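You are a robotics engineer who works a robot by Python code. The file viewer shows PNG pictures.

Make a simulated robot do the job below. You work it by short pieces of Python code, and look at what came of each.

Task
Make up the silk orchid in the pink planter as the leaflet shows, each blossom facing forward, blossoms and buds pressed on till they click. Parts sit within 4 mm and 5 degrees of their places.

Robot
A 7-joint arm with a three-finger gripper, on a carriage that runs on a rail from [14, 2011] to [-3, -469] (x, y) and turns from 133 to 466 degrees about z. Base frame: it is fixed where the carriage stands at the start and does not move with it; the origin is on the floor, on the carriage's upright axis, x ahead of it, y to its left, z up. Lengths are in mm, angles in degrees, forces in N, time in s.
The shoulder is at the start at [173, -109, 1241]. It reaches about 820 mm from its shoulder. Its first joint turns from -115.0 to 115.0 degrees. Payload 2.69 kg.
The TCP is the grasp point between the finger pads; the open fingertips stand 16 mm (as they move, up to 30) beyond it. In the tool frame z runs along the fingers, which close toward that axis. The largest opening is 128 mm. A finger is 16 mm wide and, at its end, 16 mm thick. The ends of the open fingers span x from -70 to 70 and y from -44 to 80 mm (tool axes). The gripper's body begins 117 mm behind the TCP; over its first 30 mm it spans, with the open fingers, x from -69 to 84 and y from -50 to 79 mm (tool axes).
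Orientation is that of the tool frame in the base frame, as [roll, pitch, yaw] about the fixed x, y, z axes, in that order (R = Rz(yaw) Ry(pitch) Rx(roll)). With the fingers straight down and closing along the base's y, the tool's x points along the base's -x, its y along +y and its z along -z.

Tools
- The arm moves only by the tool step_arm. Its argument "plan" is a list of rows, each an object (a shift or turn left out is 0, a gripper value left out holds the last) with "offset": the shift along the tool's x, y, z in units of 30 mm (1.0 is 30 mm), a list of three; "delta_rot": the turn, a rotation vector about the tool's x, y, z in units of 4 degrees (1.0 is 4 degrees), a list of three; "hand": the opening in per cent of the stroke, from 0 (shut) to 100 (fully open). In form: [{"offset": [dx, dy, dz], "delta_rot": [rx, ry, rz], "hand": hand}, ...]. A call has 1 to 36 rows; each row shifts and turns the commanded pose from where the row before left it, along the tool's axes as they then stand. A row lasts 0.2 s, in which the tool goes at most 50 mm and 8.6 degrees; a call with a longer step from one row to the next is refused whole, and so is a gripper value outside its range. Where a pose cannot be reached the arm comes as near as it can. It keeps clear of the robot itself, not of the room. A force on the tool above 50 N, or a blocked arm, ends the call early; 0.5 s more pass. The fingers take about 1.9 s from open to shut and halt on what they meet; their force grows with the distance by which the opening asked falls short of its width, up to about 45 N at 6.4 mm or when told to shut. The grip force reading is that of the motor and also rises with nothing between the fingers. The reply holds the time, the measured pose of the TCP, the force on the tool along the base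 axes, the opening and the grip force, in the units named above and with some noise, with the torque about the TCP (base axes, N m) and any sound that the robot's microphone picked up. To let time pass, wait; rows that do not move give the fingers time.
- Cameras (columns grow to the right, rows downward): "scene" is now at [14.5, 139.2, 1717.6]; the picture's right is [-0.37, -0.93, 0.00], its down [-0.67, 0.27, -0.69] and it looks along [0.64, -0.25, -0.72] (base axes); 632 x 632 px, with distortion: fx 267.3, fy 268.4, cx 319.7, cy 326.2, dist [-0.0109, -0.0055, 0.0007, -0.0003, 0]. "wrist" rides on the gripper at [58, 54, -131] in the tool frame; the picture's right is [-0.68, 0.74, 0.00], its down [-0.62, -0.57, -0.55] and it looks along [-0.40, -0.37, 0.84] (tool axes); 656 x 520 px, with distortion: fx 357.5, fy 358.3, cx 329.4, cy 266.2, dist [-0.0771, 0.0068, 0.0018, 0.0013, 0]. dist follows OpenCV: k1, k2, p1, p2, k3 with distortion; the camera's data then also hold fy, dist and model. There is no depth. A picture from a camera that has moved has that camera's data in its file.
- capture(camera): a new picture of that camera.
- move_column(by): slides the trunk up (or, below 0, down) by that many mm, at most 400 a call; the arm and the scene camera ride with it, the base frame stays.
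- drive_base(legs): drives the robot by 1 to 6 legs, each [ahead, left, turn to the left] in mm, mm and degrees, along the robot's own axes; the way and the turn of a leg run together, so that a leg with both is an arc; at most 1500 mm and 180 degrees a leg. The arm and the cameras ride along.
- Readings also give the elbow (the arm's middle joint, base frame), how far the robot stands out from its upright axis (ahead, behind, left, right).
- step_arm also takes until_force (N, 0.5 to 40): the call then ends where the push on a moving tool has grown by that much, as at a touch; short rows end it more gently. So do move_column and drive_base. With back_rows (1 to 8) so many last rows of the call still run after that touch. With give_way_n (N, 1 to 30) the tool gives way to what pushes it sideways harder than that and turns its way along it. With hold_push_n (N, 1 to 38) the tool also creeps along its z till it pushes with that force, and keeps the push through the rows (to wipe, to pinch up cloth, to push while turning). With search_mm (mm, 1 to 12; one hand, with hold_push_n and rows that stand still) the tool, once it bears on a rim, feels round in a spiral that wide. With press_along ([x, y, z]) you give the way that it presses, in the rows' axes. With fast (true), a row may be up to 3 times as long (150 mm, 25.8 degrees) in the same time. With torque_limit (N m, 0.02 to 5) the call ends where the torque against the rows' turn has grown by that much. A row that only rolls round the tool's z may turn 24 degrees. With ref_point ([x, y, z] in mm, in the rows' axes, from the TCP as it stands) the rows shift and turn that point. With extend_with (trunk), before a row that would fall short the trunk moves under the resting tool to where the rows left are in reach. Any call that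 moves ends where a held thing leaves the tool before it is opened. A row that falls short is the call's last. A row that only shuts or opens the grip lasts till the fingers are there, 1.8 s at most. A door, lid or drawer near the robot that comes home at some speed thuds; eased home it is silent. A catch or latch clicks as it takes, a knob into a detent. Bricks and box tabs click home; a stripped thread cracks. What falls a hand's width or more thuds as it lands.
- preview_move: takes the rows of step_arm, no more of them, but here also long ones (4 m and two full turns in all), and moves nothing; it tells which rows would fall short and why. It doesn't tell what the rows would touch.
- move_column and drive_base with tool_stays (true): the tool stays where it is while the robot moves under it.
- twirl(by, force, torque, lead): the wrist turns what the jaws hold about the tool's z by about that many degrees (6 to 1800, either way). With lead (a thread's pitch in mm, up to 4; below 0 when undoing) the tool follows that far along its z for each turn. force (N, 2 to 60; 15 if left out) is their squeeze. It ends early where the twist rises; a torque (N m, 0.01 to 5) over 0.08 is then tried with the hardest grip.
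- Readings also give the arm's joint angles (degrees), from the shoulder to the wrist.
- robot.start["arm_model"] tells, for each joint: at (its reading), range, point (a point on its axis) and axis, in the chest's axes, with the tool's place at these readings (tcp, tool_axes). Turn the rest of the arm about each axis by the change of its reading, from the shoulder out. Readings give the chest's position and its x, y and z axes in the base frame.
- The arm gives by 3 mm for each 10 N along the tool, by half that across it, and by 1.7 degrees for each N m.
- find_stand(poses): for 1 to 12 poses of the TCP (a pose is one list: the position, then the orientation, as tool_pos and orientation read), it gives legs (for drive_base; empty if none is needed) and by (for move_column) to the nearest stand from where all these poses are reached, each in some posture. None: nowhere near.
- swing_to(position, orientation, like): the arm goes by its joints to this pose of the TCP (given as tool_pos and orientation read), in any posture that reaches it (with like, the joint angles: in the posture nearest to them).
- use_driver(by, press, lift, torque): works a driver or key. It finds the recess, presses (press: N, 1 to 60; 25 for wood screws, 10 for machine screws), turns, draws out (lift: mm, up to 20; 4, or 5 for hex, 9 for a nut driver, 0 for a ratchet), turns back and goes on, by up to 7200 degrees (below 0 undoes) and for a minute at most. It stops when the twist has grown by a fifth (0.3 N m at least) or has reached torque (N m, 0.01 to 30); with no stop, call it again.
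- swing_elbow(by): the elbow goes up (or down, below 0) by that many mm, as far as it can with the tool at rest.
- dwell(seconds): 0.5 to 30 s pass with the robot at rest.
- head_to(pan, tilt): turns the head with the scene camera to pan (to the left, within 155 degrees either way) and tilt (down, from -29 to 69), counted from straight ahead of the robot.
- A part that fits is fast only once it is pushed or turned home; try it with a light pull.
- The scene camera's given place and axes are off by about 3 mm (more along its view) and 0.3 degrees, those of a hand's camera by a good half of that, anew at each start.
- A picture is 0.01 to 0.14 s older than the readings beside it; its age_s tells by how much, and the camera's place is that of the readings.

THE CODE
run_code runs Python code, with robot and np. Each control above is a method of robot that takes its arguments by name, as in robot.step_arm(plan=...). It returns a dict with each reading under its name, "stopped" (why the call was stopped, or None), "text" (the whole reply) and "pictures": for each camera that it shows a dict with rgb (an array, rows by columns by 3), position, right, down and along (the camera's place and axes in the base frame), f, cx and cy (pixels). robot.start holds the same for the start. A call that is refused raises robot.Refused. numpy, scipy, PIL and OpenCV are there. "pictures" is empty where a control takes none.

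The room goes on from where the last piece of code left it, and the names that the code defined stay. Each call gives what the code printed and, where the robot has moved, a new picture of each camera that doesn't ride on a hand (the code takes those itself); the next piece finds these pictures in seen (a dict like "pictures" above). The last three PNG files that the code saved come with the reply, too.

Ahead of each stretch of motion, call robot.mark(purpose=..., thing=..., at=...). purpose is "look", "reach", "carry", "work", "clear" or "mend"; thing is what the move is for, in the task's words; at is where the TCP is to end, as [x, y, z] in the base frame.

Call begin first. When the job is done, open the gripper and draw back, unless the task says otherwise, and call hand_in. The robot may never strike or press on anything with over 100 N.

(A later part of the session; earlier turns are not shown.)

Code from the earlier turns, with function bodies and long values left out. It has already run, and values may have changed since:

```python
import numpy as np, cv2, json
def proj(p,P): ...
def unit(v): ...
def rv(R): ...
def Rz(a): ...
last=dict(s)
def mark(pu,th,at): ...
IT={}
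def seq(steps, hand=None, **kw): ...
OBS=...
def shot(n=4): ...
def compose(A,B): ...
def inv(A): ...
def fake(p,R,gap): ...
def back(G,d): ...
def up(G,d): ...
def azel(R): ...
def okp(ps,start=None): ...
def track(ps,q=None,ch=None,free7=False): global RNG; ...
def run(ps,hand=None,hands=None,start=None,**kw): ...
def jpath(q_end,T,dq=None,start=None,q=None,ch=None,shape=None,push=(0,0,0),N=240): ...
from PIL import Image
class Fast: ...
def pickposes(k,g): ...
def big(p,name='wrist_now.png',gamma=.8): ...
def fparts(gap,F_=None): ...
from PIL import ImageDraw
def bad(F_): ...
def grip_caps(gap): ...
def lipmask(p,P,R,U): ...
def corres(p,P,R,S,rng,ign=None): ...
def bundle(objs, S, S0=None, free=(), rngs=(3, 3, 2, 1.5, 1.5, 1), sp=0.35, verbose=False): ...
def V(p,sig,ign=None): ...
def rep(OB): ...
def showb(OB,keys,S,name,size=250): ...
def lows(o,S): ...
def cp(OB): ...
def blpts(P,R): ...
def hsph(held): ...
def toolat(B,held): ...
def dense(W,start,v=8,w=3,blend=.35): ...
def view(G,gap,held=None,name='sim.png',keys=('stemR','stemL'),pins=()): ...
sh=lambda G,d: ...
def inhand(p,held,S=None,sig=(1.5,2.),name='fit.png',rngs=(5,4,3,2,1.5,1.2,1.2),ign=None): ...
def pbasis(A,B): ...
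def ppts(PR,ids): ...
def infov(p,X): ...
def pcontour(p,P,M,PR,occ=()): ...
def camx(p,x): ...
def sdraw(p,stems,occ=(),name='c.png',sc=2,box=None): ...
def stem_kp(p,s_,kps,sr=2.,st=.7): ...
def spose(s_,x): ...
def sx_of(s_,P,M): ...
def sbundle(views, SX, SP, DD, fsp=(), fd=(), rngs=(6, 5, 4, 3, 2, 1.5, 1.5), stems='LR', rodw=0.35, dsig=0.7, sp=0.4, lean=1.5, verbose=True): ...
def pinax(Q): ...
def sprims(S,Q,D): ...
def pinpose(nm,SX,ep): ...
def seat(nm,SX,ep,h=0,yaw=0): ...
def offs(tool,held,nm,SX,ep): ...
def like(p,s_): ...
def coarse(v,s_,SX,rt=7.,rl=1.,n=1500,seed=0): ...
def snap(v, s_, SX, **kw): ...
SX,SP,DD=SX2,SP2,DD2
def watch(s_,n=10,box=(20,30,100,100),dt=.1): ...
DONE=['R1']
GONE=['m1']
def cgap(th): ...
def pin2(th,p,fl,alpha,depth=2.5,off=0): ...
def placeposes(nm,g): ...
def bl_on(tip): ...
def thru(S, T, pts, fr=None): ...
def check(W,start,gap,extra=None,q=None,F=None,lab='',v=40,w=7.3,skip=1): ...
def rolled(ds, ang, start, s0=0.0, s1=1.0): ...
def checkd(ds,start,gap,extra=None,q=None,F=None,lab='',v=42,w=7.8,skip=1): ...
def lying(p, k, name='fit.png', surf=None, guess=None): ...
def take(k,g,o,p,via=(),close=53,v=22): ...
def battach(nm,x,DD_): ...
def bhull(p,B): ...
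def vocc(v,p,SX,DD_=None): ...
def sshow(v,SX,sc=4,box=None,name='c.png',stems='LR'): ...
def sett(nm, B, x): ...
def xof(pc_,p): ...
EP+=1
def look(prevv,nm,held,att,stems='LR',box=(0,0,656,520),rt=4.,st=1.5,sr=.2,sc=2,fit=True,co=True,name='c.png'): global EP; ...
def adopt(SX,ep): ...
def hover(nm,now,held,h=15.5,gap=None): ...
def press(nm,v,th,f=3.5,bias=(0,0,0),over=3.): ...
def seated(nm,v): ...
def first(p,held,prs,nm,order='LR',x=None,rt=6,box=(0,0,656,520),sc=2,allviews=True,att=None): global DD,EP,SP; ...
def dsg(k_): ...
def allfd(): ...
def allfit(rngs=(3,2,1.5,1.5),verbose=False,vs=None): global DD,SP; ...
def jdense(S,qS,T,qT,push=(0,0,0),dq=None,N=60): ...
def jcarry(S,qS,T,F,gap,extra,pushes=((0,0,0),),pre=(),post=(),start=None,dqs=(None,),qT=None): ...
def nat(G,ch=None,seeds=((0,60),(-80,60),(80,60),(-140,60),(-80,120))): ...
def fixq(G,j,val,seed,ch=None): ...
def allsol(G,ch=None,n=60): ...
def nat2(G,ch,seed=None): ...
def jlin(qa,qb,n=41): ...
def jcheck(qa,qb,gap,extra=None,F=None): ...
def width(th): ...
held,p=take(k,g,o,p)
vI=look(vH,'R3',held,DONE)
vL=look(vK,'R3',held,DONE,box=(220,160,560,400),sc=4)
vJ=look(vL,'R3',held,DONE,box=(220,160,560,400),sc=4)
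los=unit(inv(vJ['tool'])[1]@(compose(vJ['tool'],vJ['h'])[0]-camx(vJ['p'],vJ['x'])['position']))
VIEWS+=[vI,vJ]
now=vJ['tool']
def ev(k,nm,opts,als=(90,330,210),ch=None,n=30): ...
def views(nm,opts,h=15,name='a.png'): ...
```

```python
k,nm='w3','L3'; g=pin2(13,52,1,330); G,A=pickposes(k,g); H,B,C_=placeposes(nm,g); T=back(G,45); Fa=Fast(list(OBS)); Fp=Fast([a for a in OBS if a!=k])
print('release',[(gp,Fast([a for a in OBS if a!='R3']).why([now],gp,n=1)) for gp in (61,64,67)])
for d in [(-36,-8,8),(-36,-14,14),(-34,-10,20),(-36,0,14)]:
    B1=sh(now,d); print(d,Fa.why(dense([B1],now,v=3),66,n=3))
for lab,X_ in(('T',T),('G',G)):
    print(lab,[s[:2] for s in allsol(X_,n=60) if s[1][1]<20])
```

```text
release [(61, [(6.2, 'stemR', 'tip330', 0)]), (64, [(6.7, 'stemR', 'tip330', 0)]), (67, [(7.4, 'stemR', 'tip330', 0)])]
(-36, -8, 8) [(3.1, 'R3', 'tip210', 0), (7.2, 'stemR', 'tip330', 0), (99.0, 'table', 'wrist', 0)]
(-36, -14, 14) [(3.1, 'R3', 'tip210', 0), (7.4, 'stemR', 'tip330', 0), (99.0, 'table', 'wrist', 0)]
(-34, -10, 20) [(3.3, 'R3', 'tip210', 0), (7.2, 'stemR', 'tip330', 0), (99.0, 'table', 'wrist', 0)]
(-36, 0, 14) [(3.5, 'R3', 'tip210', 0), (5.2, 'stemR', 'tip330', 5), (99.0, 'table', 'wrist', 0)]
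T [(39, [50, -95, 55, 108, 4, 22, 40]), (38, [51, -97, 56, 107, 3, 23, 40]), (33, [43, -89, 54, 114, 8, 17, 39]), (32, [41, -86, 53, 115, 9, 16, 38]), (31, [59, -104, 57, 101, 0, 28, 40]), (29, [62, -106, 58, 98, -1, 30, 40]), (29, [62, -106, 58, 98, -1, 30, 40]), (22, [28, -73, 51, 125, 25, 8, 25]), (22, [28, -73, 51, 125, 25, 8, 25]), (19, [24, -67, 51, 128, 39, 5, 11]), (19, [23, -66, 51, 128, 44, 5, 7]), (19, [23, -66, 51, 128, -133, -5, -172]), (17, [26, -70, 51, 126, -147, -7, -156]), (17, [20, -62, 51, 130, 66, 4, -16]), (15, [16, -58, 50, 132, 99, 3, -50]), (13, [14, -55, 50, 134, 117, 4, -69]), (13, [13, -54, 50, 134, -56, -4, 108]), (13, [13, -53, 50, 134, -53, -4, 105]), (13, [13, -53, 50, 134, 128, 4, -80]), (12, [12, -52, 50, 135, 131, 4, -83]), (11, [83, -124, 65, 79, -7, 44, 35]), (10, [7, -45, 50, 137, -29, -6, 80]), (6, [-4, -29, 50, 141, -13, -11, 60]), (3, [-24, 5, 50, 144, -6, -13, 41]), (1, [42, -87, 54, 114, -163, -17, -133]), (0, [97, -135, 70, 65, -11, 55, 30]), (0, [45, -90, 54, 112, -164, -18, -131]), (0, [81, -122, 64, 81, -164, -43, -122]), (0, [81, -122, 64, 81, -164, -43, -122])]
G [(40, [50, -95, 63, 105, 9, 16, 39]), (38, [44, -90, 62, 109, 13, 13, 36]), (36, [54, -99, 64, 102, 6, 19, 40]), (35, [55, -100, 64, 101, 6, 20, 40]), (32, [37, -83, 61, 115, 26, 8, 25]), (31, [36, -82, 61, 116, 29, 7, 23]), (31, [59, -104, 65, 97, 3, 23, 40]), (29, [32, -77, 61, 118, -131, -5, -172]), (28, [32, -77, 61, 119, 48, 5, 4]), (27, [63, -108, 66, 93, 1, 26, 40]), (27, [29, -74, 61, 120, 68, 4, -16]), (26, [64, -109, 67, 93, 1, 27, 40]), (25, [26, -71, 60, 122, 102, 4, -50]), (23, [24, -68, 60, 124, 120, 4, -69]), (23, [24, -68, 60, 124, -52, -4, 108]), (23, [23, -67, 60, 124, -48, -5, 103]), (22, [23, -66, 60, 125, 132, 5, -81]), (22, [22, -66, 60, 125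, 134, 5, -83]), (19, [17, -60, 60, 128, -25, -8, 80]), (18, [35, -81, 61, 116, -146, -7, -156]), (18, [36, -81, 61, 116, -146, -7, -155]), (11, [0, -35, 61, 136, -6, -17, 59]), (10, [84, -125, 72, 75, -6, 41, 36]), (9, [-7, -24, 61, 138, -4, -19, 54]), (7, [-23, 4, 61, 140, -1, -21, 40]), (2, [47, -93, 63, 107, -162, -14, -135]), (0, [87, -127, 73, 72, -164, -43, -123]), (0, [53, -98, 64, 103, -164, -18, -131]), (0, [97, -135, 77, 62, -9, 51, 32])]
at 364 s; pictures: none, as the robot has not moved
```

```python
B1=sh(now,(-38,-11,14)); qB=track([B1])[-1,:7]; qT=fixq(T,1,-102,np.array([56,-102,56,104,2,25,40.]))[:7]; print(qB.round(),qT.round())
for dq,push in [((0,)*7,(0,0,0)),((0,)*7,(-10,0,15))]:
    ds=dense([B1],now,v=4)+jpath(qT,T,dq=dq,start=B1,q=qB,push=push)
    ps,q1=checkd(ds,now,66,skip=6); print(np.array([p_[0] for p_ in ps])[::2].round().astype(int).tolist())
print(track(ps).round()[:, :7])
print(okp(ps,start=now)); print([okp(ps+[(ps[-1][0],ps[-1][1]@Rz(a))],start=now)[0] for a in(-170,-110,110,170)])
```

```text
[  69. -119.   35.  136.   65.  -68. -108.] [  57. -102.   57.  102.    1.   27.   40.]
 23 rows; clear [(-9.3, 'leafF', 'tip90', 153), (3.4, 'leafFR', 'tip330', 125), (8.8, 'R3', 'tip330', 45), (12.8, 'stemR', 'tip330', 0)] of 251 
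   q end [ 21. -64.  51. 129.  55.   4.  -4.   0.] err 0.0 |q5|,|q7| max [ 64. 109.] q6 -67.0 4.0 arm [(123.5, 'leafF', 'j6', 11), (126.7, 'R3', 'j6', 11)]
[[550, -363, 1067], [528, -353, 1053], [522, -332, 1025], [512, -314, 997], [498, -298, 970], [483, -286, 944], [465, -278, 921], [446, -277, 899], [428, -281, 881], [411, -291, 866], [397, -306, 855], [388, -321, 849]]
 23 rows; clear [(-8.9, 'leafF', 'tip210', 173), (12.8, 'stemR', 'tip330', 0), (15.5, 'R3', 'tip330', 43), (19.9, 'leafFR', 'tip330', 127)] of 251 
   q end [ 20. -63.  51. 130.  62.   4. -11.   0.] err 0.0 |q5|,|q7| max [ 64. 109.] q6 -67.0 4.0 arm [(123.5, 'leafF', 'j6', 11), (126.7, 'R3', 'j6', 11)]
[[550, -363, 1067], [524, -353, 1059], [515, -332, 1034], [504, -314, 1009], [489, -298, 984], [473, -286, 959], [455, -278, 935], [437, -277, 913], [419, -281, 893], [404, -291, 876], [392, -306, 861], [388, -321, 849]]
[[  68. -116.   38.  133.   63.  -67. -109.]
 [  69. -119.   35.  136.   64.  -66. -105.]
 [  69. -119.   35.  134.   62.  -61.  -99.]
 [  69. -119.   36.  133.   60.  -57.  -93.]
 [  69. -119.   36.  131.   57.  -53.  -87.]
 [  69. -118.   37.  130.   55.  -48.  -81.]
 [  69. -118.   38.  128.   52.  -44.  -75.]
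 [  69. -118.   39.  126.   49.  -39.  -69.]
 [  69. -118.   40.  124.   47.  -34.  -63.]
 [  69. -118.   41.  122.   45.  -29.  -57.]
 [  70. -118.   42.  120.   42.  -24.  -51.]
 [  70. -118.   44.  117.   41.  -19.  -46.]
 [  71. -118.   45.  115.   40.  -14.  -42.]
 [  71. -117.   46.  113.   42.   -9.  -39.]
 [  68. -115.   47.  113.   45.   -5.  -37.]
 [  64. -111.   47.  114.   48.   -2.  -34.]
 [  58. -106.   48.  115.   52.   -0.  -31.]
 [  52. -100.   48.  118.   54.    1.  -28.]
 [  46.  -93.   48.  120.   57.    3.  -24.]
 [  39.  -86.   48.  123.   59.    4.  -21.]
 [  32.  -78.   49.  126.   60.    4.  -17.]
 [  24.  -68.   50.  129.   61.    4.  -13.]
 [  20.  -63.   51.  130.   62.    4.  -11.]]
(True, 'every row is in reach')
[True, True, True, True]
at 364 s; pictures: scene
```

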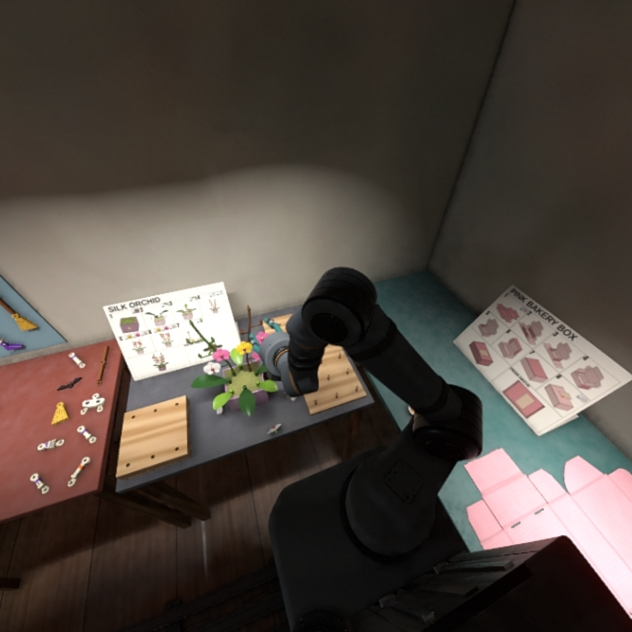

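```python
for push in [(-20,-45,10),(-25,-55,15),(-30,-35,20)]:
    ds=dense([B1],now,v=4)+jpath(qT,T,start=B1,q=qB,push=push,shape=lambda t:np.sin(np.pi*t**1.2))
    ps,q1=checkd(ds,now,66,skip=6,v=45,w=8.2); print(np.array([p_[0] for p_ in ps])[::2].round().astype(int).tolist())
# plain Cartesian way for comparison
W=[B1]+thru(B1,T,[(450,-350,970)],[.55])+[T]; ps2,q2=check(W,now,66,skip=5); print(track(ps2).round()[::2,:7]); print(okp(ps2,start=now))
```

```text
22 rows; clear [(12.8, 'stemR', 'tip330', 0), (13.7, 'leafFR', 'tip210', 163), (14.1, 'R3', 'tip330', 35), (19.1, 'leafF', 'tip90', 133)] of 251 
   q end [  8. -46.  50. 137. -29.  -6.  80.   0.] err 0.0 |q5|,|q7| max [ 63. 108.] q6 -67.0 -6.0 arm [(128.3, 'leafF', 'j6', 10), (130.0, 'R3', 'j6', 10)]
[[549, -363, 1068], [525, -357, 1052], [514, -345, 1025], [498, -336, 998], [480, -330, 972], [460, -325, 947], [439, -322, 924], [421, -320, 902], [406, -319, 882], [395, -318, 865], [389, -320, 851]]
 22 rows; clear [(12.8, 'stemR', 'tip330', 0), (16.0, 'leafFR', 'tip210', 165), (16.2, 'R3', 'tip330', 33), (19.5, 'leafF', 'k2_90', 244)] of 251 
   q end [  8. -46.  50. 137. -30.  -6.  80.   0.] err 0.0 |q5|,|q7| max [ 63. 108.] q6 -67.0 -6.0 arm [(129.2, 'leafF', 'j6', 10), (130.5, 'R3', 'j6', 10)]
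[[549, -363, 1068], [525, -358, 1053], [512, -349, 1027], [495, -342, 1001], [476, -338, 976], [455, -335, 952], [434, -332, 929], [416, -330, 907], [402, -326, 886], [393, -323, 867], [388, -321, 852]]
 22 rows; clear [(12.8, 'stemR', 'tip330', 0), (15.4, 'leafF', 'tip210', 159), (16.7, 'R3', 'tip330', 33), (28.9, 'w3', 'tip210', 244)] of 251 
   q end [ 52. -97.  56. 106.   3.  23.  40.   0.] err 0.0 |q5|,|q7| max [ 64. 108.] q6 -67.0 23.0 arm [(129.2, 'leafF', 'j6', 10), (131.2, 'R3', 'j6', 10)]
[[549, -363, 1068], [524, -356, 1054], [510, -342, 1028], [493, -331, 1004], [472, -322, 980], [450, -316, 957], [429, -312, 934], [411, -311, 911], [398, -311, 890], [390, -314, 870], [388, -319, 852]]
 22 rows; clear [(13.3, 'leafFR', 'tip210', 38), (19.5, 'leafF', 'k2_90', 49), (23.8, 'stemR', 'tip330', 0), (28.9, 'w3', 'tip210', 49)] of 55 
   q end [   6.  -43.   50.  138.  151.    7. -108.    0.] err 0.0 |q5|,|q7| max [164. 111.] q6 -67.0 7.0 arm [(128.7, 'leafF', 'j6', 10), (129.0, 'R3', 'j6', 10)]
[[  68. -116.   38.  132.   63.  -67. -109.]
 [  67. -122.   37.  132.   78.  -65. -107.]
 [  62. -123.   38.  127.   96.  -62. -107.]
 [  58. -122.   40.  121.  111.  -59. -108.]
 [  54. -118.   41.  116.  125.  -57. -108.]
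 [  51. -114.   42.  112.  136.  -55. -108.]
 [  49. -110.   44.  109.  146.  -52. -108.]
 [  48. -106.   46.  106.  155.  -47. -108.]
 [  49. -103.   48.  105.  164.  -41. -109.]
 [  31.  -82.   47.  120.  164.  -22. -108.]
 [   9.  -49.   49.  136.  156.    2. -110.]]
(True, 'every row is in reach')
at 364 s; pictures: scene
```

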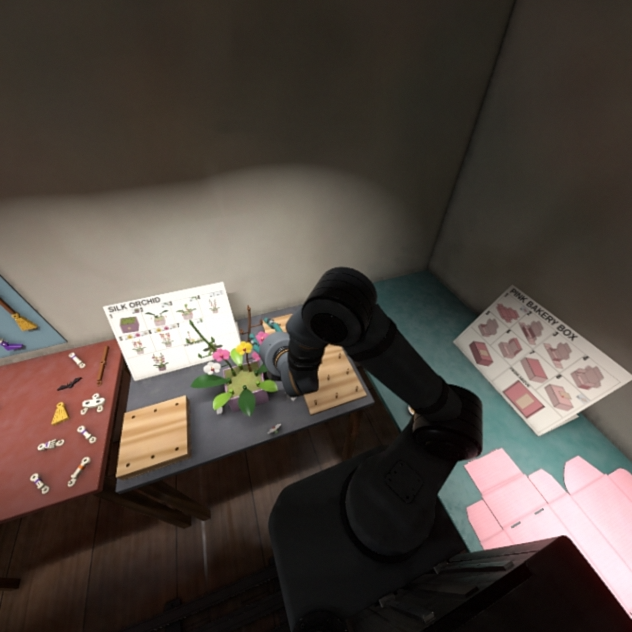

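```python
for dq in [(-5,0,-4,6,0,0,0),(-6,0,-5,8,0,0,0),(-4,-3,-5,6,0,0,0)]:
    ds=dense([B1],now,v=4)+jpath(qT,T,dq=dq,start=B1,q=qB,shape=lambda t:np.sin(np.pi*t**1.2))
    ps,q1=checkd(ds,now,66,skip=6,v=45,w=8.2); print(np.array([p_[0] for p_ in ps])[::2].round().astype(int).tolist()); print(okp(ps,start=now))
```

```text
22 rows; clear [(-8.7, 'leafF', 'tip210', 160), (12.8, 'stemR', 'tip330', 0), (13.5, 'R3', 'tip330', 38), (28.9, 'w3', 'tip210', 244)] of 251 
   q end [ 20. -63.  51. 130.  59.   4.  -9.   0.] err 0.0 |q5|,|q7| max [ 64. 108.] q6 -67.0 4.0 arm [(126.8, 'leafF', 'j6', 10), (130.9, 'R3', 'j6', 10)]
[[549, -363, 1068], [524, -348, 1051], [510, -322, 1022], [490, -299, 993], [466, -281, 966], [442, -270, 941], [421, -266, 918], [404, -269, 898], [394, -279, 880], [389, -295, 865], [388, -315, 852]]
(True, 'every row is in reach')
 22 rows; clear [(-8.7, 'leafF', 'tip210', 157), (12.8, 'stemR', 'tip330', 0), (15.5, 'R3', 'tip330', 37), (28.9, 'w3', 'tip210', 244)] of 251 
   q end [ 20. -63.  51. 130.  61.   4. -11.   0.] err 0.0 |q5|,|q7| max [ 64. 108.] q6 -67.0 4.0 arm [(127.2, 'leafF', 'j6', 10), (131.6, 'R3', 'j6', 10)]
[[549, -363, 1068], [523, -348, 1051], [506, -322, 1021], [484, -300, 992], [458, -282, 965], [432, -272, 940], [410, -269, 918], [394, -272, 898], [386, -281, 881], [384, -296, 866], [387, -315, 852]]
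(True, 'every row is in reach')
 23 rows; clear [(-9.2, 'leafF', 'tip210', 181), (12.8, 'stemR', 'tip330', 0), (15.3, 'R3', 'tip330', 37), (28.9, 'w3', 'tip210', 244)] of 251 
   q end [ 21. -64.  51. 130.  56.   4.  -5.   0.] err 0.0 |q5|,|q7| max [ 64. 108.] q6 -67.0 4.0 arm [(123.5, 'leafF', 'j6', 11), (126.7, 'R3', 'j6', 11)]
[[550, -363, 1068], [524, -348, 1053], [507, -320, 1027], [486, -294, 1001], [461, -273, 976], [435, -259, 952], [413, -254, 930], [397, -256, 910], [388, -266, 891], [385, -282, 874], [386, -303, 859], [388, -321, 849]]
(True, 'every row is in reach')
at 364 s; pictures: scene
```

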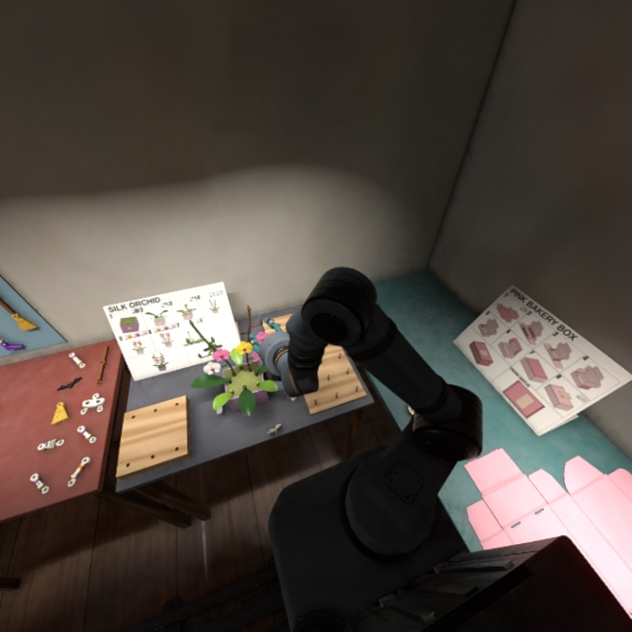

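```python
for dq in [(7,0,-5,7,0,0,0),(9,0,-6,8,0,0,0),(6,0,-7,8,0,0,0)]:
    ds=dense([B1],now,v=4)+jpath(qT,T,dq=dq,start=B1,q=qB,shape=lambda t:np.sin(np.pi*t**1.2))
    ps,q1=checkd(ds,now,66,skip=6,v=45,w=8.2); print(np.array([p_[0] for p_ in ps])[::2].round().astype(int).tolist()); print(okp(ps,start=now))
```

```text
22 rows; clear [(-3.8, 'leafFR', 'tip210', 171), (12.8, 'stemR', 'tip330', 0), (15.8, 'R3', 'tip330', 35), (19.5, 'leafF', 'k2_90', 244)] of 251 
   q end [ 21. -64.  51. 129.  53.   4.  -3.   0.] err 0.0 |q5|,|q7| max [ 64. 108.] q6 -67.0 5.0 arm [(128.2, 'R3', 'j6', 10), (129.8, 'leafF', 'j6', 10)]
[[549, -363, 1068], [527, -362, 1053], [519, -358, 1027], [508, -356, 1001], [495, -355, 977], [479, -353, 955], [461, -350, 933], [443, -345, 912], [424, -337, 892], [406, -328, 872], [391, -322, 853]]
(True, 'every row is in reach')
 22 rows; clear [(-0.1, 'leafFR', 'tip210', 176), (12.8, 'stemR', 'tip330', 0), (17.2, 'R3', 'tip210', 0), (19.5, 'leafF', 'k2_90', 244)] of 251 
   q end [ 21. -64.  51. 129.  52.   4.  -2.   0.] err 0.0 |q5|,|q7| max [ 64. 108.] q6 -67.0 5.0 arm [(127.8, 'R3', 'j6', 10), (131.0, 'leafF', 'j6', 10)]
[[549, -363, 1068], [528, -364, 1054], [520, -364, 1028], [510, -365, 1004], [496, -368, 981], [481, -369, 960], [464, -367, 939], [446, -361, 918], [427, -350, 897], [409, -337, 875], [392, -323, 854]]
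(True, 'every row is in reach')
 22 rows; clear [(2.4, 'leafFR', 'tip210', 177), (12.8, 'stemR', 'tip330', 0), (15.8, 'R3', 'tip330', 36), (19.5, 'leafF', 'k2_90', 244)] of 251 
   q end [ 21. -64.  51. 129.  53.   4.  -3.   0.] err 0.0 |q5|,|q7| max [ 64. 108.] q6 -67.0 5.0 arm [(128.6, 'R3', 'j6', 10), (130.6, 'leafF', 'j6', 10)]
[[549, -363, 1068], [527, -361, 1054], [519, -355, 1030], [507, -351, 1007], [493, -349, 985], [477, -346, 964], [459, -342, 943], [441, -337, 922], [423, -330, 900], [405, -324, 877], [391, -321, 854]]
(True, 'every row is in reach')
at 364 s; pictures: scene
```

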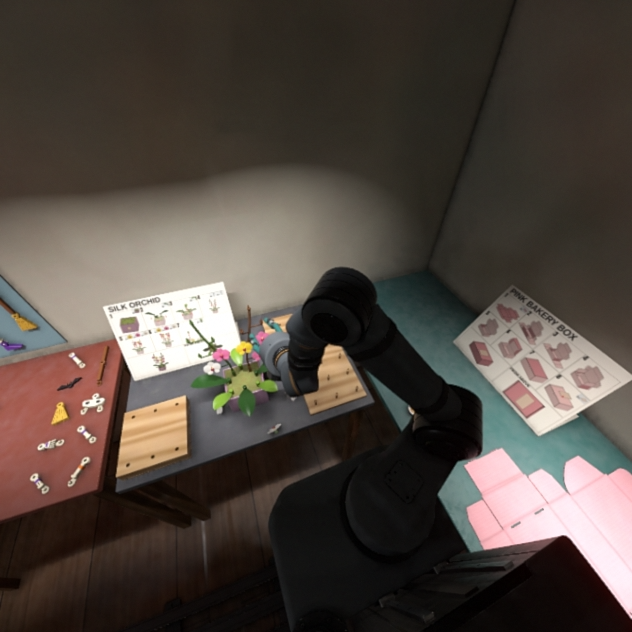

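```python
for push in [(-38,-40,30),(-42,-45,30),(-35,-40,40)]:
    ds=dense([B1],now,v=4)+jpath(qT,T,start=B1,q=qB,push=push,shape=lambda t:np.sin(np.pi*t**1.25))
    ps,q1=checkd(ds,now,66,skip=6,v=45,w=8.2); print(np.array([p_[0] for p_ in ps])[::2].round().astype(int).tolist()); print(okp(ps,start=now))
```

```text
22 rows; clear [(12.8, 'stemR', 'tip330', 0), (17.2, 'R3', 'tip210', 0), (19.5, 'leafF', 'k2_90', 244), (28.9, 'w3', 'tip210', 244)] of 251 
   q end [ 51. -96.  55. 108.   4.  22.  40.   0.] err 0.0 |q5|,|q7| max [ 64. 108.] q6 -67.0 22.0 arm [(130.6, 'leafF', 'j6', 10), (132.2, 'R3', 'j6', 10)]
[[549, -363, 1068], [524, -356, 1054], [509, -343, 1031], [489, -332, 1008], [467, -325, 987], [443, -320, 966], [421, -317, 944], [403, -316, 921], [391, -316, 898], [386, -317, 875], [387, -319, 854]]
(True, 'every row is in reach')
 22 rows; clear [(12.8, 'stemR', 'tip330', 0), (17.2, 'R3', 'tip210', 0), (19.5, 'leafF', 'k2_90', 244), (28.9, 'w3', 'tip210', 244)] of 251 
   q end [  8. -46.  50. 137. -30.  -6.  81.   0.] err 0.0 |q5|,|q7| max [ 64. 108.] q6 -67.0 -6.0 arm [(130.9, 'leafF', 'j6', 10), (132.6, 'R3', 'j6', 10)]
[[549, -363, 1068], [523, -356, 1054], [507, -344, 1031], [487, -335, 1008], [464, -328, 987], [440, -324, 966], [417, -322, 944], [400, -321, 921], [388, -320, 898], [384, -319, 875], [386, -320, 854]]
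(True, 'every row is in reach')
 22 rows; clear [(12.8, 'stemR', 'tip330', 0), (17.2, 'R3', 'tip210', 0), (19.5, 'leafF', 'k2_90', 244), (28.9, 'w3', 'tip210', 244)] of 251 
   q end [ 25. -68.  51. 127.  35.   6.  16.   0.] err 0.0 |q5|,|q7| max [ 64. 108.] q6 -67.0 6.0 arm [(131.4, 'leafF', 'j6', 10), (132.1, 'R3', 'j6', 10)]
[[549, -363, 1068], [524, -356, 1056], [510, -343, 1034], [491, -332, 1014], [469, -325, 994], [446, -320, 975], [424, -317, 954], [406, -316, 931], [394, -316, 906], [387, -317, 880], [387, -319, 855]]
(True, 'every row is in reach')
at 364 s; pictures: scene
```

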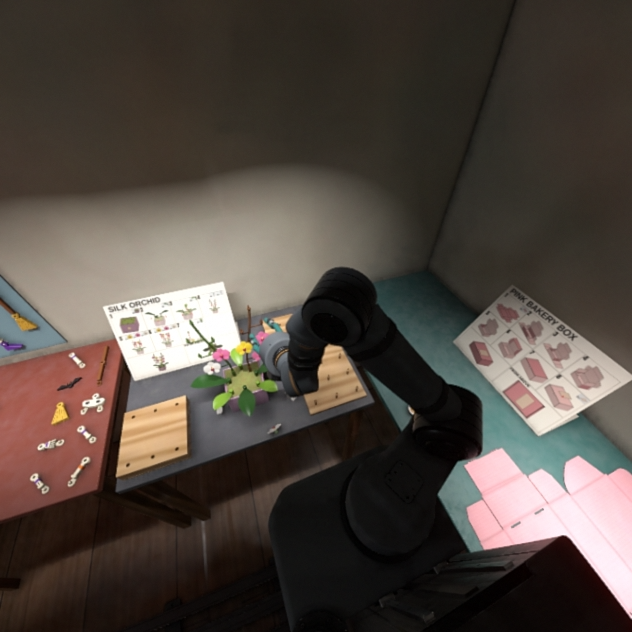

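```python
ds=dense([B1],now,v=4)+jpath(qT,T,start=B1,q=qB,push=(-38,-40,30),shape=lambda t:np.sin(np.pi*t**1.25)); ps,q1=checkd(ds,now,67,skip=6,v=42,w=8.2); ok=okp(ps,start=now); print(ok)
if ok[0]:
    mark('clear','magenta blossom',B1[0]); seq([{'g':68}])
    mark('reach','white blossom',G[0]); r=run(ps,start=now)
    p=shot(); big(p)
```

```text
22 rows; clear [(13.0, 'stemR', 'tip330', 0), (17.5, 'R3', 'tip210', 0), (19.3, 'leafF', 'k2_90', 244), (54.5, 'table', 'tip210', 244)] of 251 
   q end [ 50. -95.  55. 108.   4.  22.  40.   0.] err 0.0 |q5|,|q7| max [ 64. 109.] q6 -67.0 22.0 arm [(130.6, 'leafF', 'j6', 10), (132.3, 'R3', 'j6', 10)]
(True, 'every row is in reach')
t 365.2 pos [566.2, -361.5, 1058.4] ori [-119.0, -25.9, -68.1] F [-0.7, -0.4, 0.3] T [0.01, 0.02, -0.02] gap 67.9 gf 0.1 
 q [66.8, -112.8, 40.0, 129.7, 61.0, -66.1, -108.9] chest [-3.0, -465.8, 1206.6]  
  >> mean force: [0.04, -0.07, 0.22]
  >> joints allow a turn about the tool's z of: [290.0, -70.0]
t 370.0 pos [384.7, -324.3, 847.6] ori [-179.8, -3.7, 171.8] F [1.3, -0.1, 0.5] T [0.0, 0.02, 0.01] gap 67.9 gf 0.1 
 q [9.4, -48.4, 50.3, 136.9, -28.9, -6.2, 80.2] chest [-3.0, -465.8, 1206.3]  
  >> joints allow a turn about the tool's z of: [140.0, -360.0]
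 cam-err [-4.36 -3.7  -0.14] [-0.15  0.05  0.15]
at 370 s; pictures: scene, wrist_now.png
```

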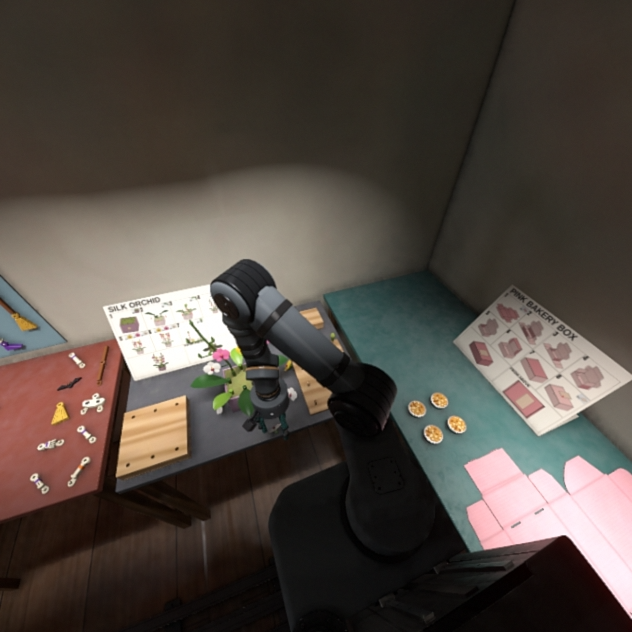

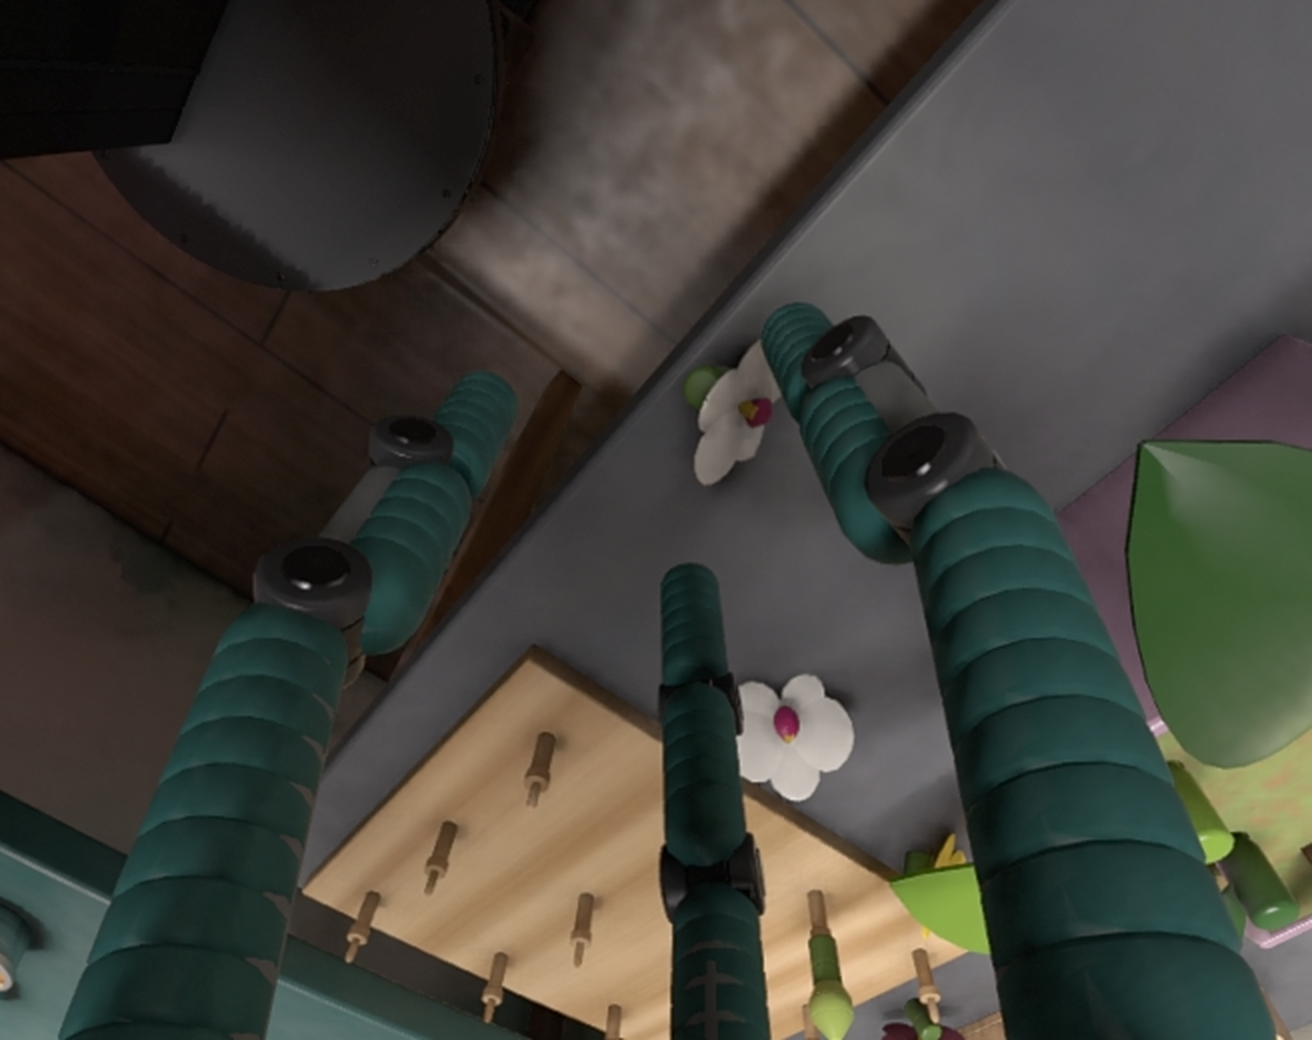

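```python
o=lying(p,k,guess=np.array([-4.,-3,0]))
```

```text
w3 seen P [ 391.97 -316.46  784.27] az 22.1 el 39.1 roll -9.4 | map P [ 400.2  -313.31  782.55] az 20.2 el 34.9 roll -8.7 | offset [ 8.2  3.1 -1.7] rms 0.75 67 12 sd [0.45 0.6  1.93]
at 370 s; pictures: fit.png
```

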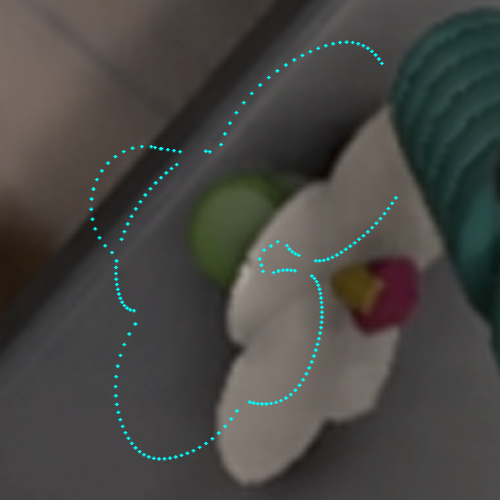

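```python
print(proj(p,np.array([IT['w3']['P'],IT['w1']['P']])))
for gs in [(0,0,0),(3,2,0),(5,0,0),(2,-3,0)]:
    o=lying(p,k,guess=np.array(gs,float),name=None)
o1=lying(p,'w1',guess=np.array([0,0,0.]),name='b.png')
o=lying(p,k,guess=np.array([3,0,0.]))
```

```text
[[366.78 201.49]
 [394.25 367.12]]
w3 seen P [ 403.13 -313.07  780.88] az 20.5 el 35.2 roll -9.0 | map P [ 400.2  -313.31  782.55] az 20.2 el 34.9 roll -8.7 | offset [-2.9 -0.2  1.7] rms 0.18 118 28 sd [0.43 0.46 1.38]
w3 seen P [ 403.15 -313.09  780.82] az 20.5 el 35.2 roll -9.0 | map P [ 400.2  -313.31  782.55] az 20.2 el 34.9 roll -8.7 | offset [-2.9 -0.2  1.7] rms 0.18 118 28 sd [0.43 0.46 1.38]
w3 seen P [ 408.24 -319.06  783.38] az 18.4 el 34.6 roll -7.7 | map P [ 400.2  -313.31  782.55] az 20.2 el 34.9 roll -8.7 | offset [-8.   5.8 -0.8] rms 0.77 63 20 sd [0.64 0.67 2.18]
w3 seen P [ 403.36 -313.35  780.14] az 20.6 el 35.3 roll -9.0 | map P [ 400.2  -313.31  782.55] az 20.2 el 34.9 roll -8.7 | offset [-3.2  0.   2.4] rms 0.17 117 27 sd [0.43 0.46 1.37]
w1 seen P [ 506.81 -399.53  784.09] az 127.4 el 35.4 roll 9.0 | map P [ 507.66 -399.19  782.69] az 127.6 el 35.2 roll 8.9 | offset [ 0.9  0.3 -1.4] rms 0.09 134 0 sd [0.5  0.39 0.57]
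w3 seen P [ 403.22 -313.18  780.58] az 20.6 el 35.2 roll -9.0 | map P [ 400.2  -313.31  782.55] az 20.2 el 34.9 roll -8.7 | offset [-3.  -0.1  2. ] rms 0.18 117 27 sd [0.43 0.46 1.39]
at 370 s; pictures: b.png, fit.png
```

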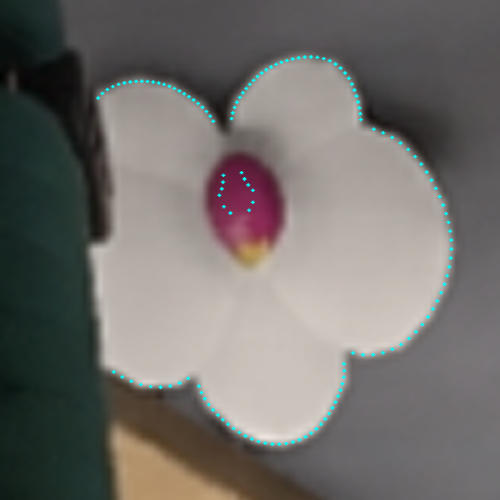

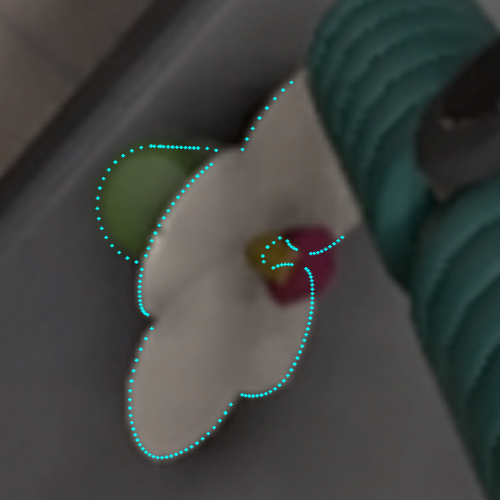

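```python
los=unit(o['P']-p['position']); o['P']=o['P']+los*(783.2-o['P'][2])/los[2]; print(los.round(2),o['P'].round(1))
held,p=take(k,g,o,p)
print(held[0].round(1),inv(g)[0].round(1),rv(held[1]@inv(g)[1].T).round(1))
```

```text
[ 0.28 -0.22 -0.93] [ 402.4 -312.6  783.2]
way in [(9.9, 'table', 'tip210', 12), (21.0, 'leafF', 'prox90', 12)] blossom [(2.9, 'w3', 'tip90', 14)]
t 372.3 pos [387.7, -319.2, 803.9] ori [179.8, -3.0, 171.9] F [-0.3, -0.8, 0.5] T [0.03, -0.03, -0.01] gap 67.9 gf 0.1 
 q [17.1, -59.5, 60.0, 127.8, -20.7, -7.6, 76.1] chest [-3.0, -465.9, 1206.3]  
  >> joints allow a turn about the tool's z of: [150.0, -360.0]
 cam-err [3.82 1.58 1.68] [ 0.3  -0.24  0.12]
t 373.4 pos [387.9, -319.0, 804.0] ori [179.8, -3.0, 171.9] F [0.0, -0.7, -0.2] T [0.02, 0.0, 0.0] gap 59.7 gf 38.0 
 q [17.2, -59.5, 60.0, 127.7, -20.7, -7.6, 76.1] chest [-2.9, -465.8, 1206.3]  
  >> mean force: [-0.19, 0.03, 0.11]
  >> joints allow a turn about the tool's z of: [150.0, -360.0]
in hand: shift [ 0.67 -1.24  1.06] turn(blossom axes) [ 0.69  0.49 -0.38] rms 0.16 119 27 sd [0.31 0.39 0.86 0.2  0.23 0.41]
[-14.7   7.6  21.4] [-15.4   8.9  20.3] [ 0.8  0.4 -0. ]
at 373 s; pictures: scene, fit.png, wrist_now.png
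```

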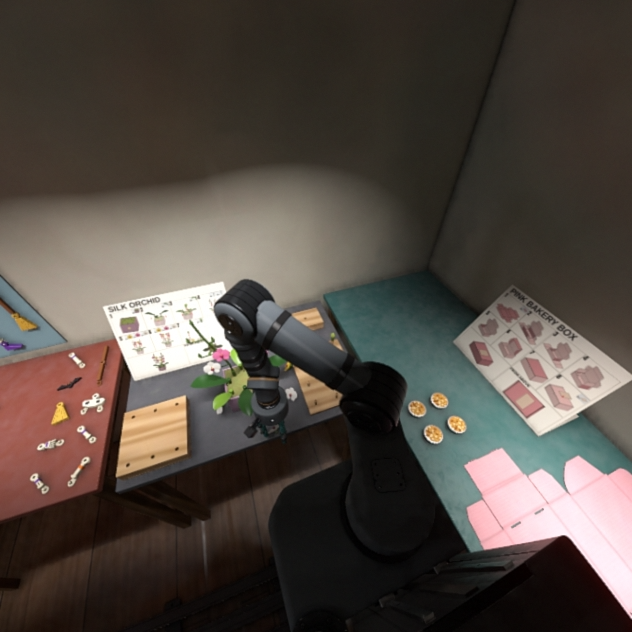

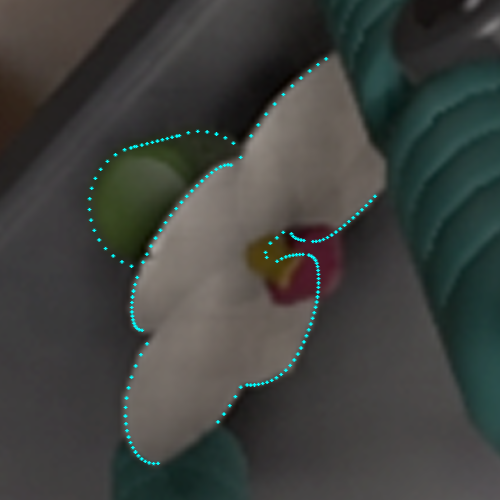

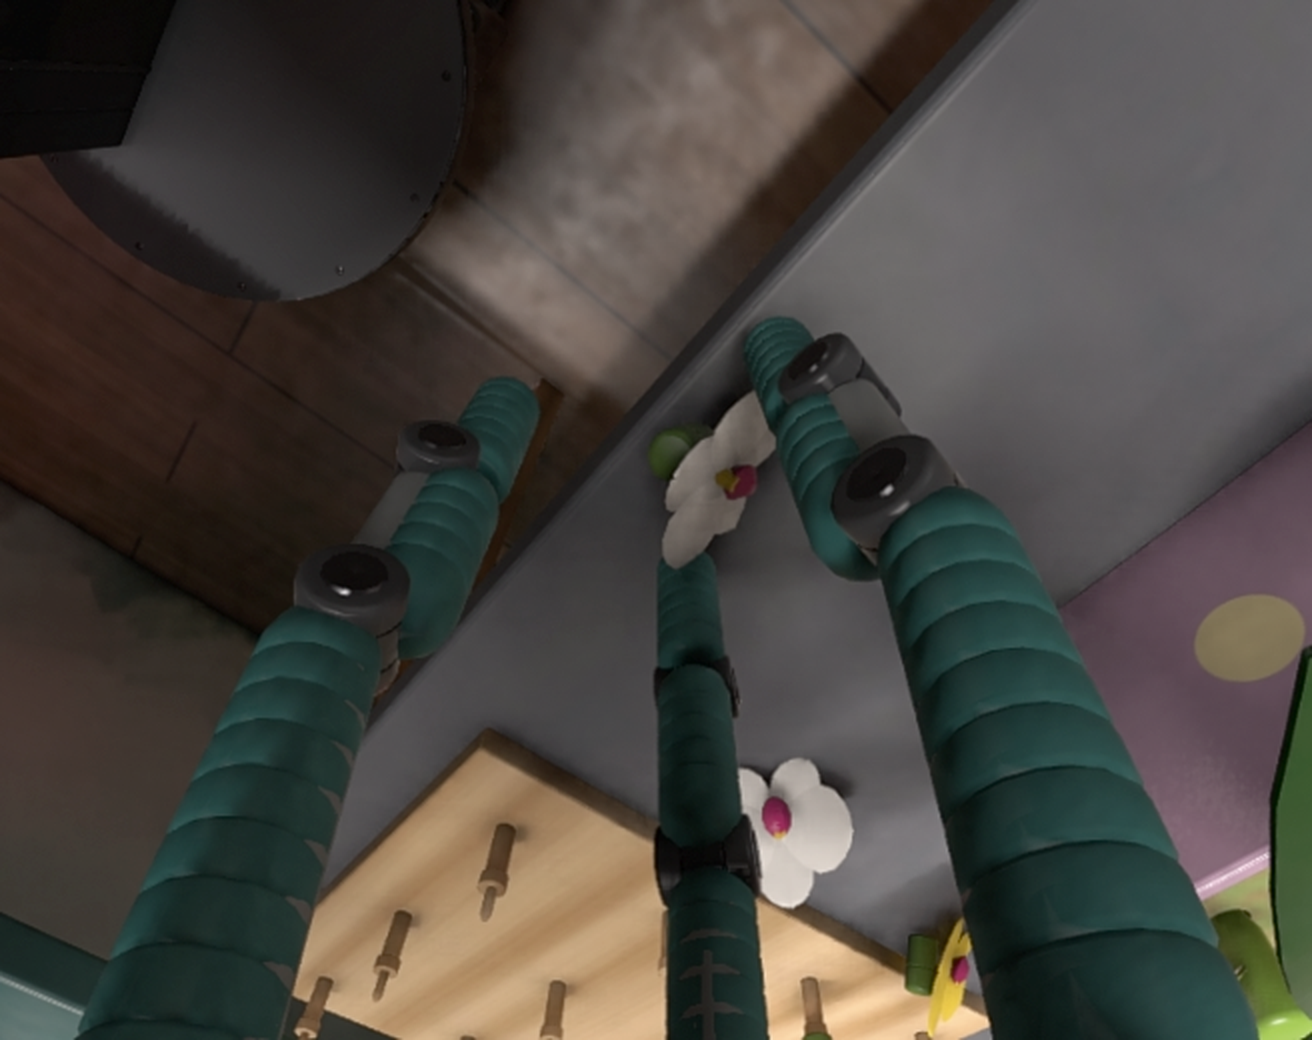

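```python
OBS.pop(k); GONE.append(k); now=(p['tool'][0]+[-2,0,-1.],p['tool'][1])
H=toolat(seat(nm,SX,EP),held); Fa=Fast(list(OBS)); ex=hsph(held); print(H[0].round(1),azel(H[1]))
print([Fa.why([up(H,h_)],60,n=2) for h_ in (0,8,16)])
for d in [(-22,0,23),(-22,12,23),(-15,22,23),(0,25,23),(-30,20,25),(-10,30,25),(-25,35,30)]:
    P_=sh(H,d); print(d,Fa.why([P_],60,extra=ex,n=2),Fa.why(dense([up(H,16)],P_,v=3),60,n=2),Fa.why(dense([up(H,16)],P_,v=3)[:-3],60,extra=ex,n=1))
```

```text
[ 586.4 -150.3 1060.3] (np.float64(153.5), np.float64(62.3))
[[(7.8, 'stemL', 'mid330', 0), (9.6, 'L2', 'tip90', 0)], [(10.1, 'stemL', 'mid330', 0)], [(12.2, 'stemL', 'tip90', 0)]]
(-22, 0, 23) [(-3.7, 'stemL', 'tip330', 0)] [(-2.8, 'stemL', 'tip330', 0), (273.8, 'table', 'tip210', 4)] [(-2.8, 'stemL', 'tip330', 0)]
(-22, 12, 23) [(3.2, 'stemL', 'tip330', 0)] [(3.5, 'stemL', 'tip330', 0), (272.7, 'table', 'tip210', 6)] [(3.5, 'stemL', 'tip330', 0)]
(-15, 22, 23) [(15.3, 'stemL', 'tip330', 0)] [(12.2, 'stemL', 'mid330', 7), (272.5, 'table', 'tip210', 7)] [(6.9, 'stemL', 'held', 7)]
(0, 25, 23) [(9.5, 'stemL', 'held', 0)] [(11.1, 'stemL', 'tip90', 0), (272.7, 'table', 'tip210', 6)] [(4.6, 'stemL', 'held', 4)]
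(-30, 20, 25) [(6.7, 'stemL', 'tip330', 0), (275.0, 'table', 'held', 0)] [(5.3, 'stemL', 'tip330', 3), (272.5, 'table', 'tip210', 10)] [(5.3, 'stemL', 'tip330', 3)]
(-10, 30, 25) [(17.6, 'stemL', 'tip90', 0)] [(12.2, 'stemL', 'tip90', 11), (272.8, 'table', 'tip210', 8)] [(6.8, 'stemL', 'held', 8)]
(-25, 35, 30) [(22.1, 'stemL', 'tip330', 0), (280.0, 'table', 'held', 0)] [(12.2, 'stemL', 'mid330', 13), (273.0, 'table', 'tip210', 13)] [(7.3, 'stemL', 'held', 13)]
at 373 s; pictures: none, as the robot has not moved
```

```python
print({n_:pinpose(n_,SX,EP)[0].round().tolist() for n_ in ['L3','L4','L5','Lt','R4','R5','Rt']})
P_=sh(H,(-18,33,26)); U1=sh(now,(-6,-3,70)); qU=track([U1])[-1,:7]; qP=fixq(P_,1,-55,np.array([0,-55,45,67,-52,76,-106.]))[:7]; print(qU.round(),qP.round())
V1=sh(H,(-65,55,38)); qV=fixq(V1,1,-55,qP)[:7]; print(qV.round(),Fa.why(dense([P_],V1,v=4),60,extra=ex,n=2))
for push in [(0,0,0),(-25,0,30),(-30,15,40)]:
    ds=dense([U1],now,v=4)+jpath(qV,V1,start=U1,q=qU,push=push,shape=lambda t:np.sin(np.pi*t))+dense([P_],V1,v=4)
    ps,q1=checkd(ds,now,60,extra=ex,skip=4,v=42,w=8.2); print(np.array([p_[0] for p_ in ps])[::2].round().astype(int).tolist()); print(okp(ps,start=now))
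```

```text
{'L3': [592.0, -157.0, 1021.0], 'L4': [590.0, -210.0, 1075.0], 'L5': [591.0, -147.0, 1093.0], 'Lt': [608.0, -173.0, 1141.0], 'R4': [592.0, -293.0, 1075.0], 'R5': [592.0, -355.0, 1094.0], 'Rt': [609.0, -330.0, 1141.0]}
[  5. -44.  44. 142. -30.  -5.  80.] [  -3.  -55.   46.   64.  -53.   83. -110.]
[  -8.  -55.   41.   70.  -54.   85. -105.] [(23.2, 'stemL', 'tip330', 13), (276.0, 'table', 'held', 14)]
 25 rows; clear [(-9.3, 'leafF', 'tip90', 72), (2.5, 'L2', 'tip330', 176), (4.9, 'leafFL', 'held', 121), (5.1, 'stemL', 'tip330', 201)] of 273 
   q end [ -31.  -19.   36.   84.  -51.   68. -106.    0.] err 0.0 |q5|,|q7| max [ 52. 106.] q6 -7.0 71.0 arm [(91.5, 'stemL', 'j6', 7), (102.8, 'leafF', 'j6', 0)]
[[385, -319, 825], [391, -316, 875], [416, -300, 880], [441, -283, 888], [465, -263, 900], [486, -242, 916], [505, -219, 937], [520, -195, 962], [531, -170, 991], [535, -145, 1023], [533, -121, 1058], [523, -97, 1095], [568, -117, 1086]]
(True, 'every row is in reach')
 25 rows; clear [(-7.9, 'leafF', 'tip210', 65), (18.0, 'table', 'held', 0), (22.2, 'L2', 'tip330', 182), (22.3, 'stemL', 'k1_330', 211)] of 273 
   q end [ -30.  -20.   36.   84.  -51.   68. -106.    0.] err 0.0 |q5|,|q7| max [ 52. 106.] q6 -7.0 71.0 arm [(102.8, 'leafF', 'j6', 0), (122.6, 'leafFR', 'j6', 0)]
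[[385, -319, 825], [388, -316, 878], [407, -300, 890], [426, -283, 905], [445, -263, 923], [463, -242, 944], [480, -219, 967], [496, -195, 991], [509, -170, 1017], [519, -145, 1044], [523, -121, 1070], [522, -97, 1096], [568, -117, 1086]]
(True, 'every row is in reach')
 25 rows; clear [(-9.2, 'leafF', 'tip210', 67), (18.0, 'table', 'held', 0), (23.2, 'stemL', 'tip330', 267)] of 273 
   q end [ -30.  -20.   36.   84.  -51.   68. -106.    0.] err 0.0 |q5|,|q7| max [ 52. 106.] q6 -7.0 71.0 arm [(102.8, 'leafF', 'j6', 0), (122.6, 'leafFR', 'j6', 0)]
[[385, -319, 825], [388, -315, 879], [406, -295, 893], [424, -274, 911], [441, -252, 931], [459, -228, 953], [475, -204, 977], [491, -181, 1001], [504, -157, 1026], [515, -135, 1050], [521, -115, 1074], [522, -97, 1096], [568, -117, 1086]]
(True, 'every row is in reach')
at 373 s; pictures: scene
```

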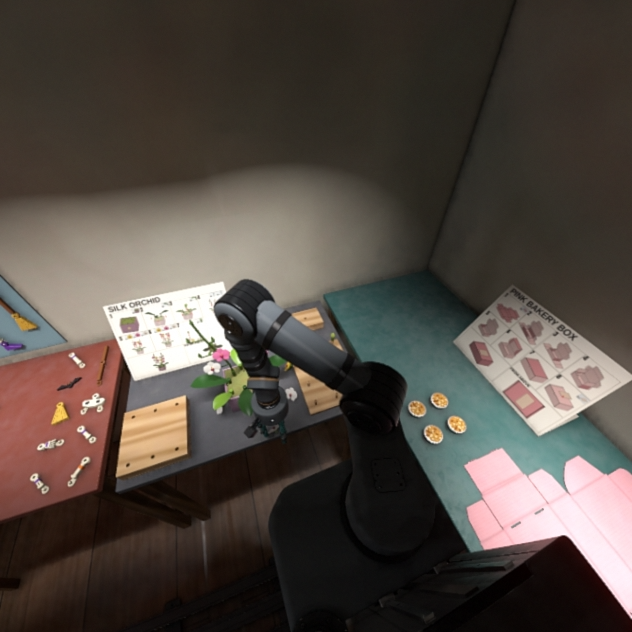

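```python
U1=sh(now,(-3,-3,40)); qU=track([U1])[-1,:7]
for push,e_ in [((-35,-25,105),.55),((-30,-30,100),.5),((-40,-20,110),.6)]:
    ds=dense([U1],now,v=4)+jpath(qV,V1,start=U1,q=qU,push=push,shape=lambda t:max(np.sin(np.pi*t**e_),0)**1.3)+dense([P_],V1,v=4)
    ps,q1=checkd(ds,now,60,extra=ex,skip=6,v=42,w=8.2); print(np.array([p_[0] for p_ in ps])[::2].round().astype(int).tolist()); print(okp(ps,start=now))
```

```text
24 rows; clear [(19.7, 'stemL', 'k1_330', 203), (21.3, 'leafF', 'k2_90', 1), (24.0, 'L2', 'tip330', 176), (24.1, 'table', 'held', 0)] of 266 
   q end [ -27.  -24.   36.   83.  -51.   70. -106.    0.] err 0.0 |q5|,|q7| max [ 52. 106.] q6 -7.0 72.0 arm [(103.3, 'leafF', 'j6', 0), (122.8, 'leafFR', 'j6', 0)]
[[385, -320, 825], [381, -323, 901], [393, -313, 943], [411, -296, 970], [432, -275, 987], [454, -251, 1001], [476, -224, 1012], [496, -196, 1024], [513, -166, 1038], [523, -137, 1056], [525, -110, 1079], [550, -109, 1091]]
(True, 'every row is in reach')
 24 rows; clear [(18.3, 'stemL', 'k1_330', 203), (18.6, 'L2', 'tip330', 177), (21.3, 'leafF', 'k2_90', 1), (24.1, 'table', 'held', 0)] of 266 
   q end [ -27.  -25.   36.   83.  -51.   70. -106.    0.] err 0.0 |q5|,|q7| max [ 52. 106.] q6 -7.0 72.0 arm [(103.5, 'leafF', 'j6', 0), (122.9, 'leafFR', 'j6', 0)]
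[[385, -320, 825], [381, -328, 903], [394, -319, 943], [414, -303, 966], [436, -281, 980], [459, -255, 991], [481, -227, 1002], [501, -198, 1015], [516, -168, 1031], [525, -138, 1052], [526, -110, 1078], [550, -109, 1091]]
(True, 'every row is in reach')
 24 rows; clear [(21.3, 'leafF', 'k2_90', 1), (21.7, 'stemL', 'k1_330', 202), (24.1, 'table', 'held', 0)] of 266 
   q end [ -28.  -23.   36.   83.  -51.   69. -106.    0.] err 0.0 |q5|,|q7| max [ 52. 106.] q6 -7.0 72.0 arm [(103.2, 'leafF', 'j6', 0), (122.7, 'leafFR', 'j6', 0)]
[[385, -320, 825], [382, -318, 897], [392, -306, 942], [408, -290, 972], [428, -270, 994], [449, -246, 1009], [471, -220, 1021], [492, -193, 1033], [509, -164, 1045], [521, -136, 1060], [525, -110, 1081], [550, -109, 1091]]
(True, 'every row is in reach')
at 373 s; pictures: scene
```

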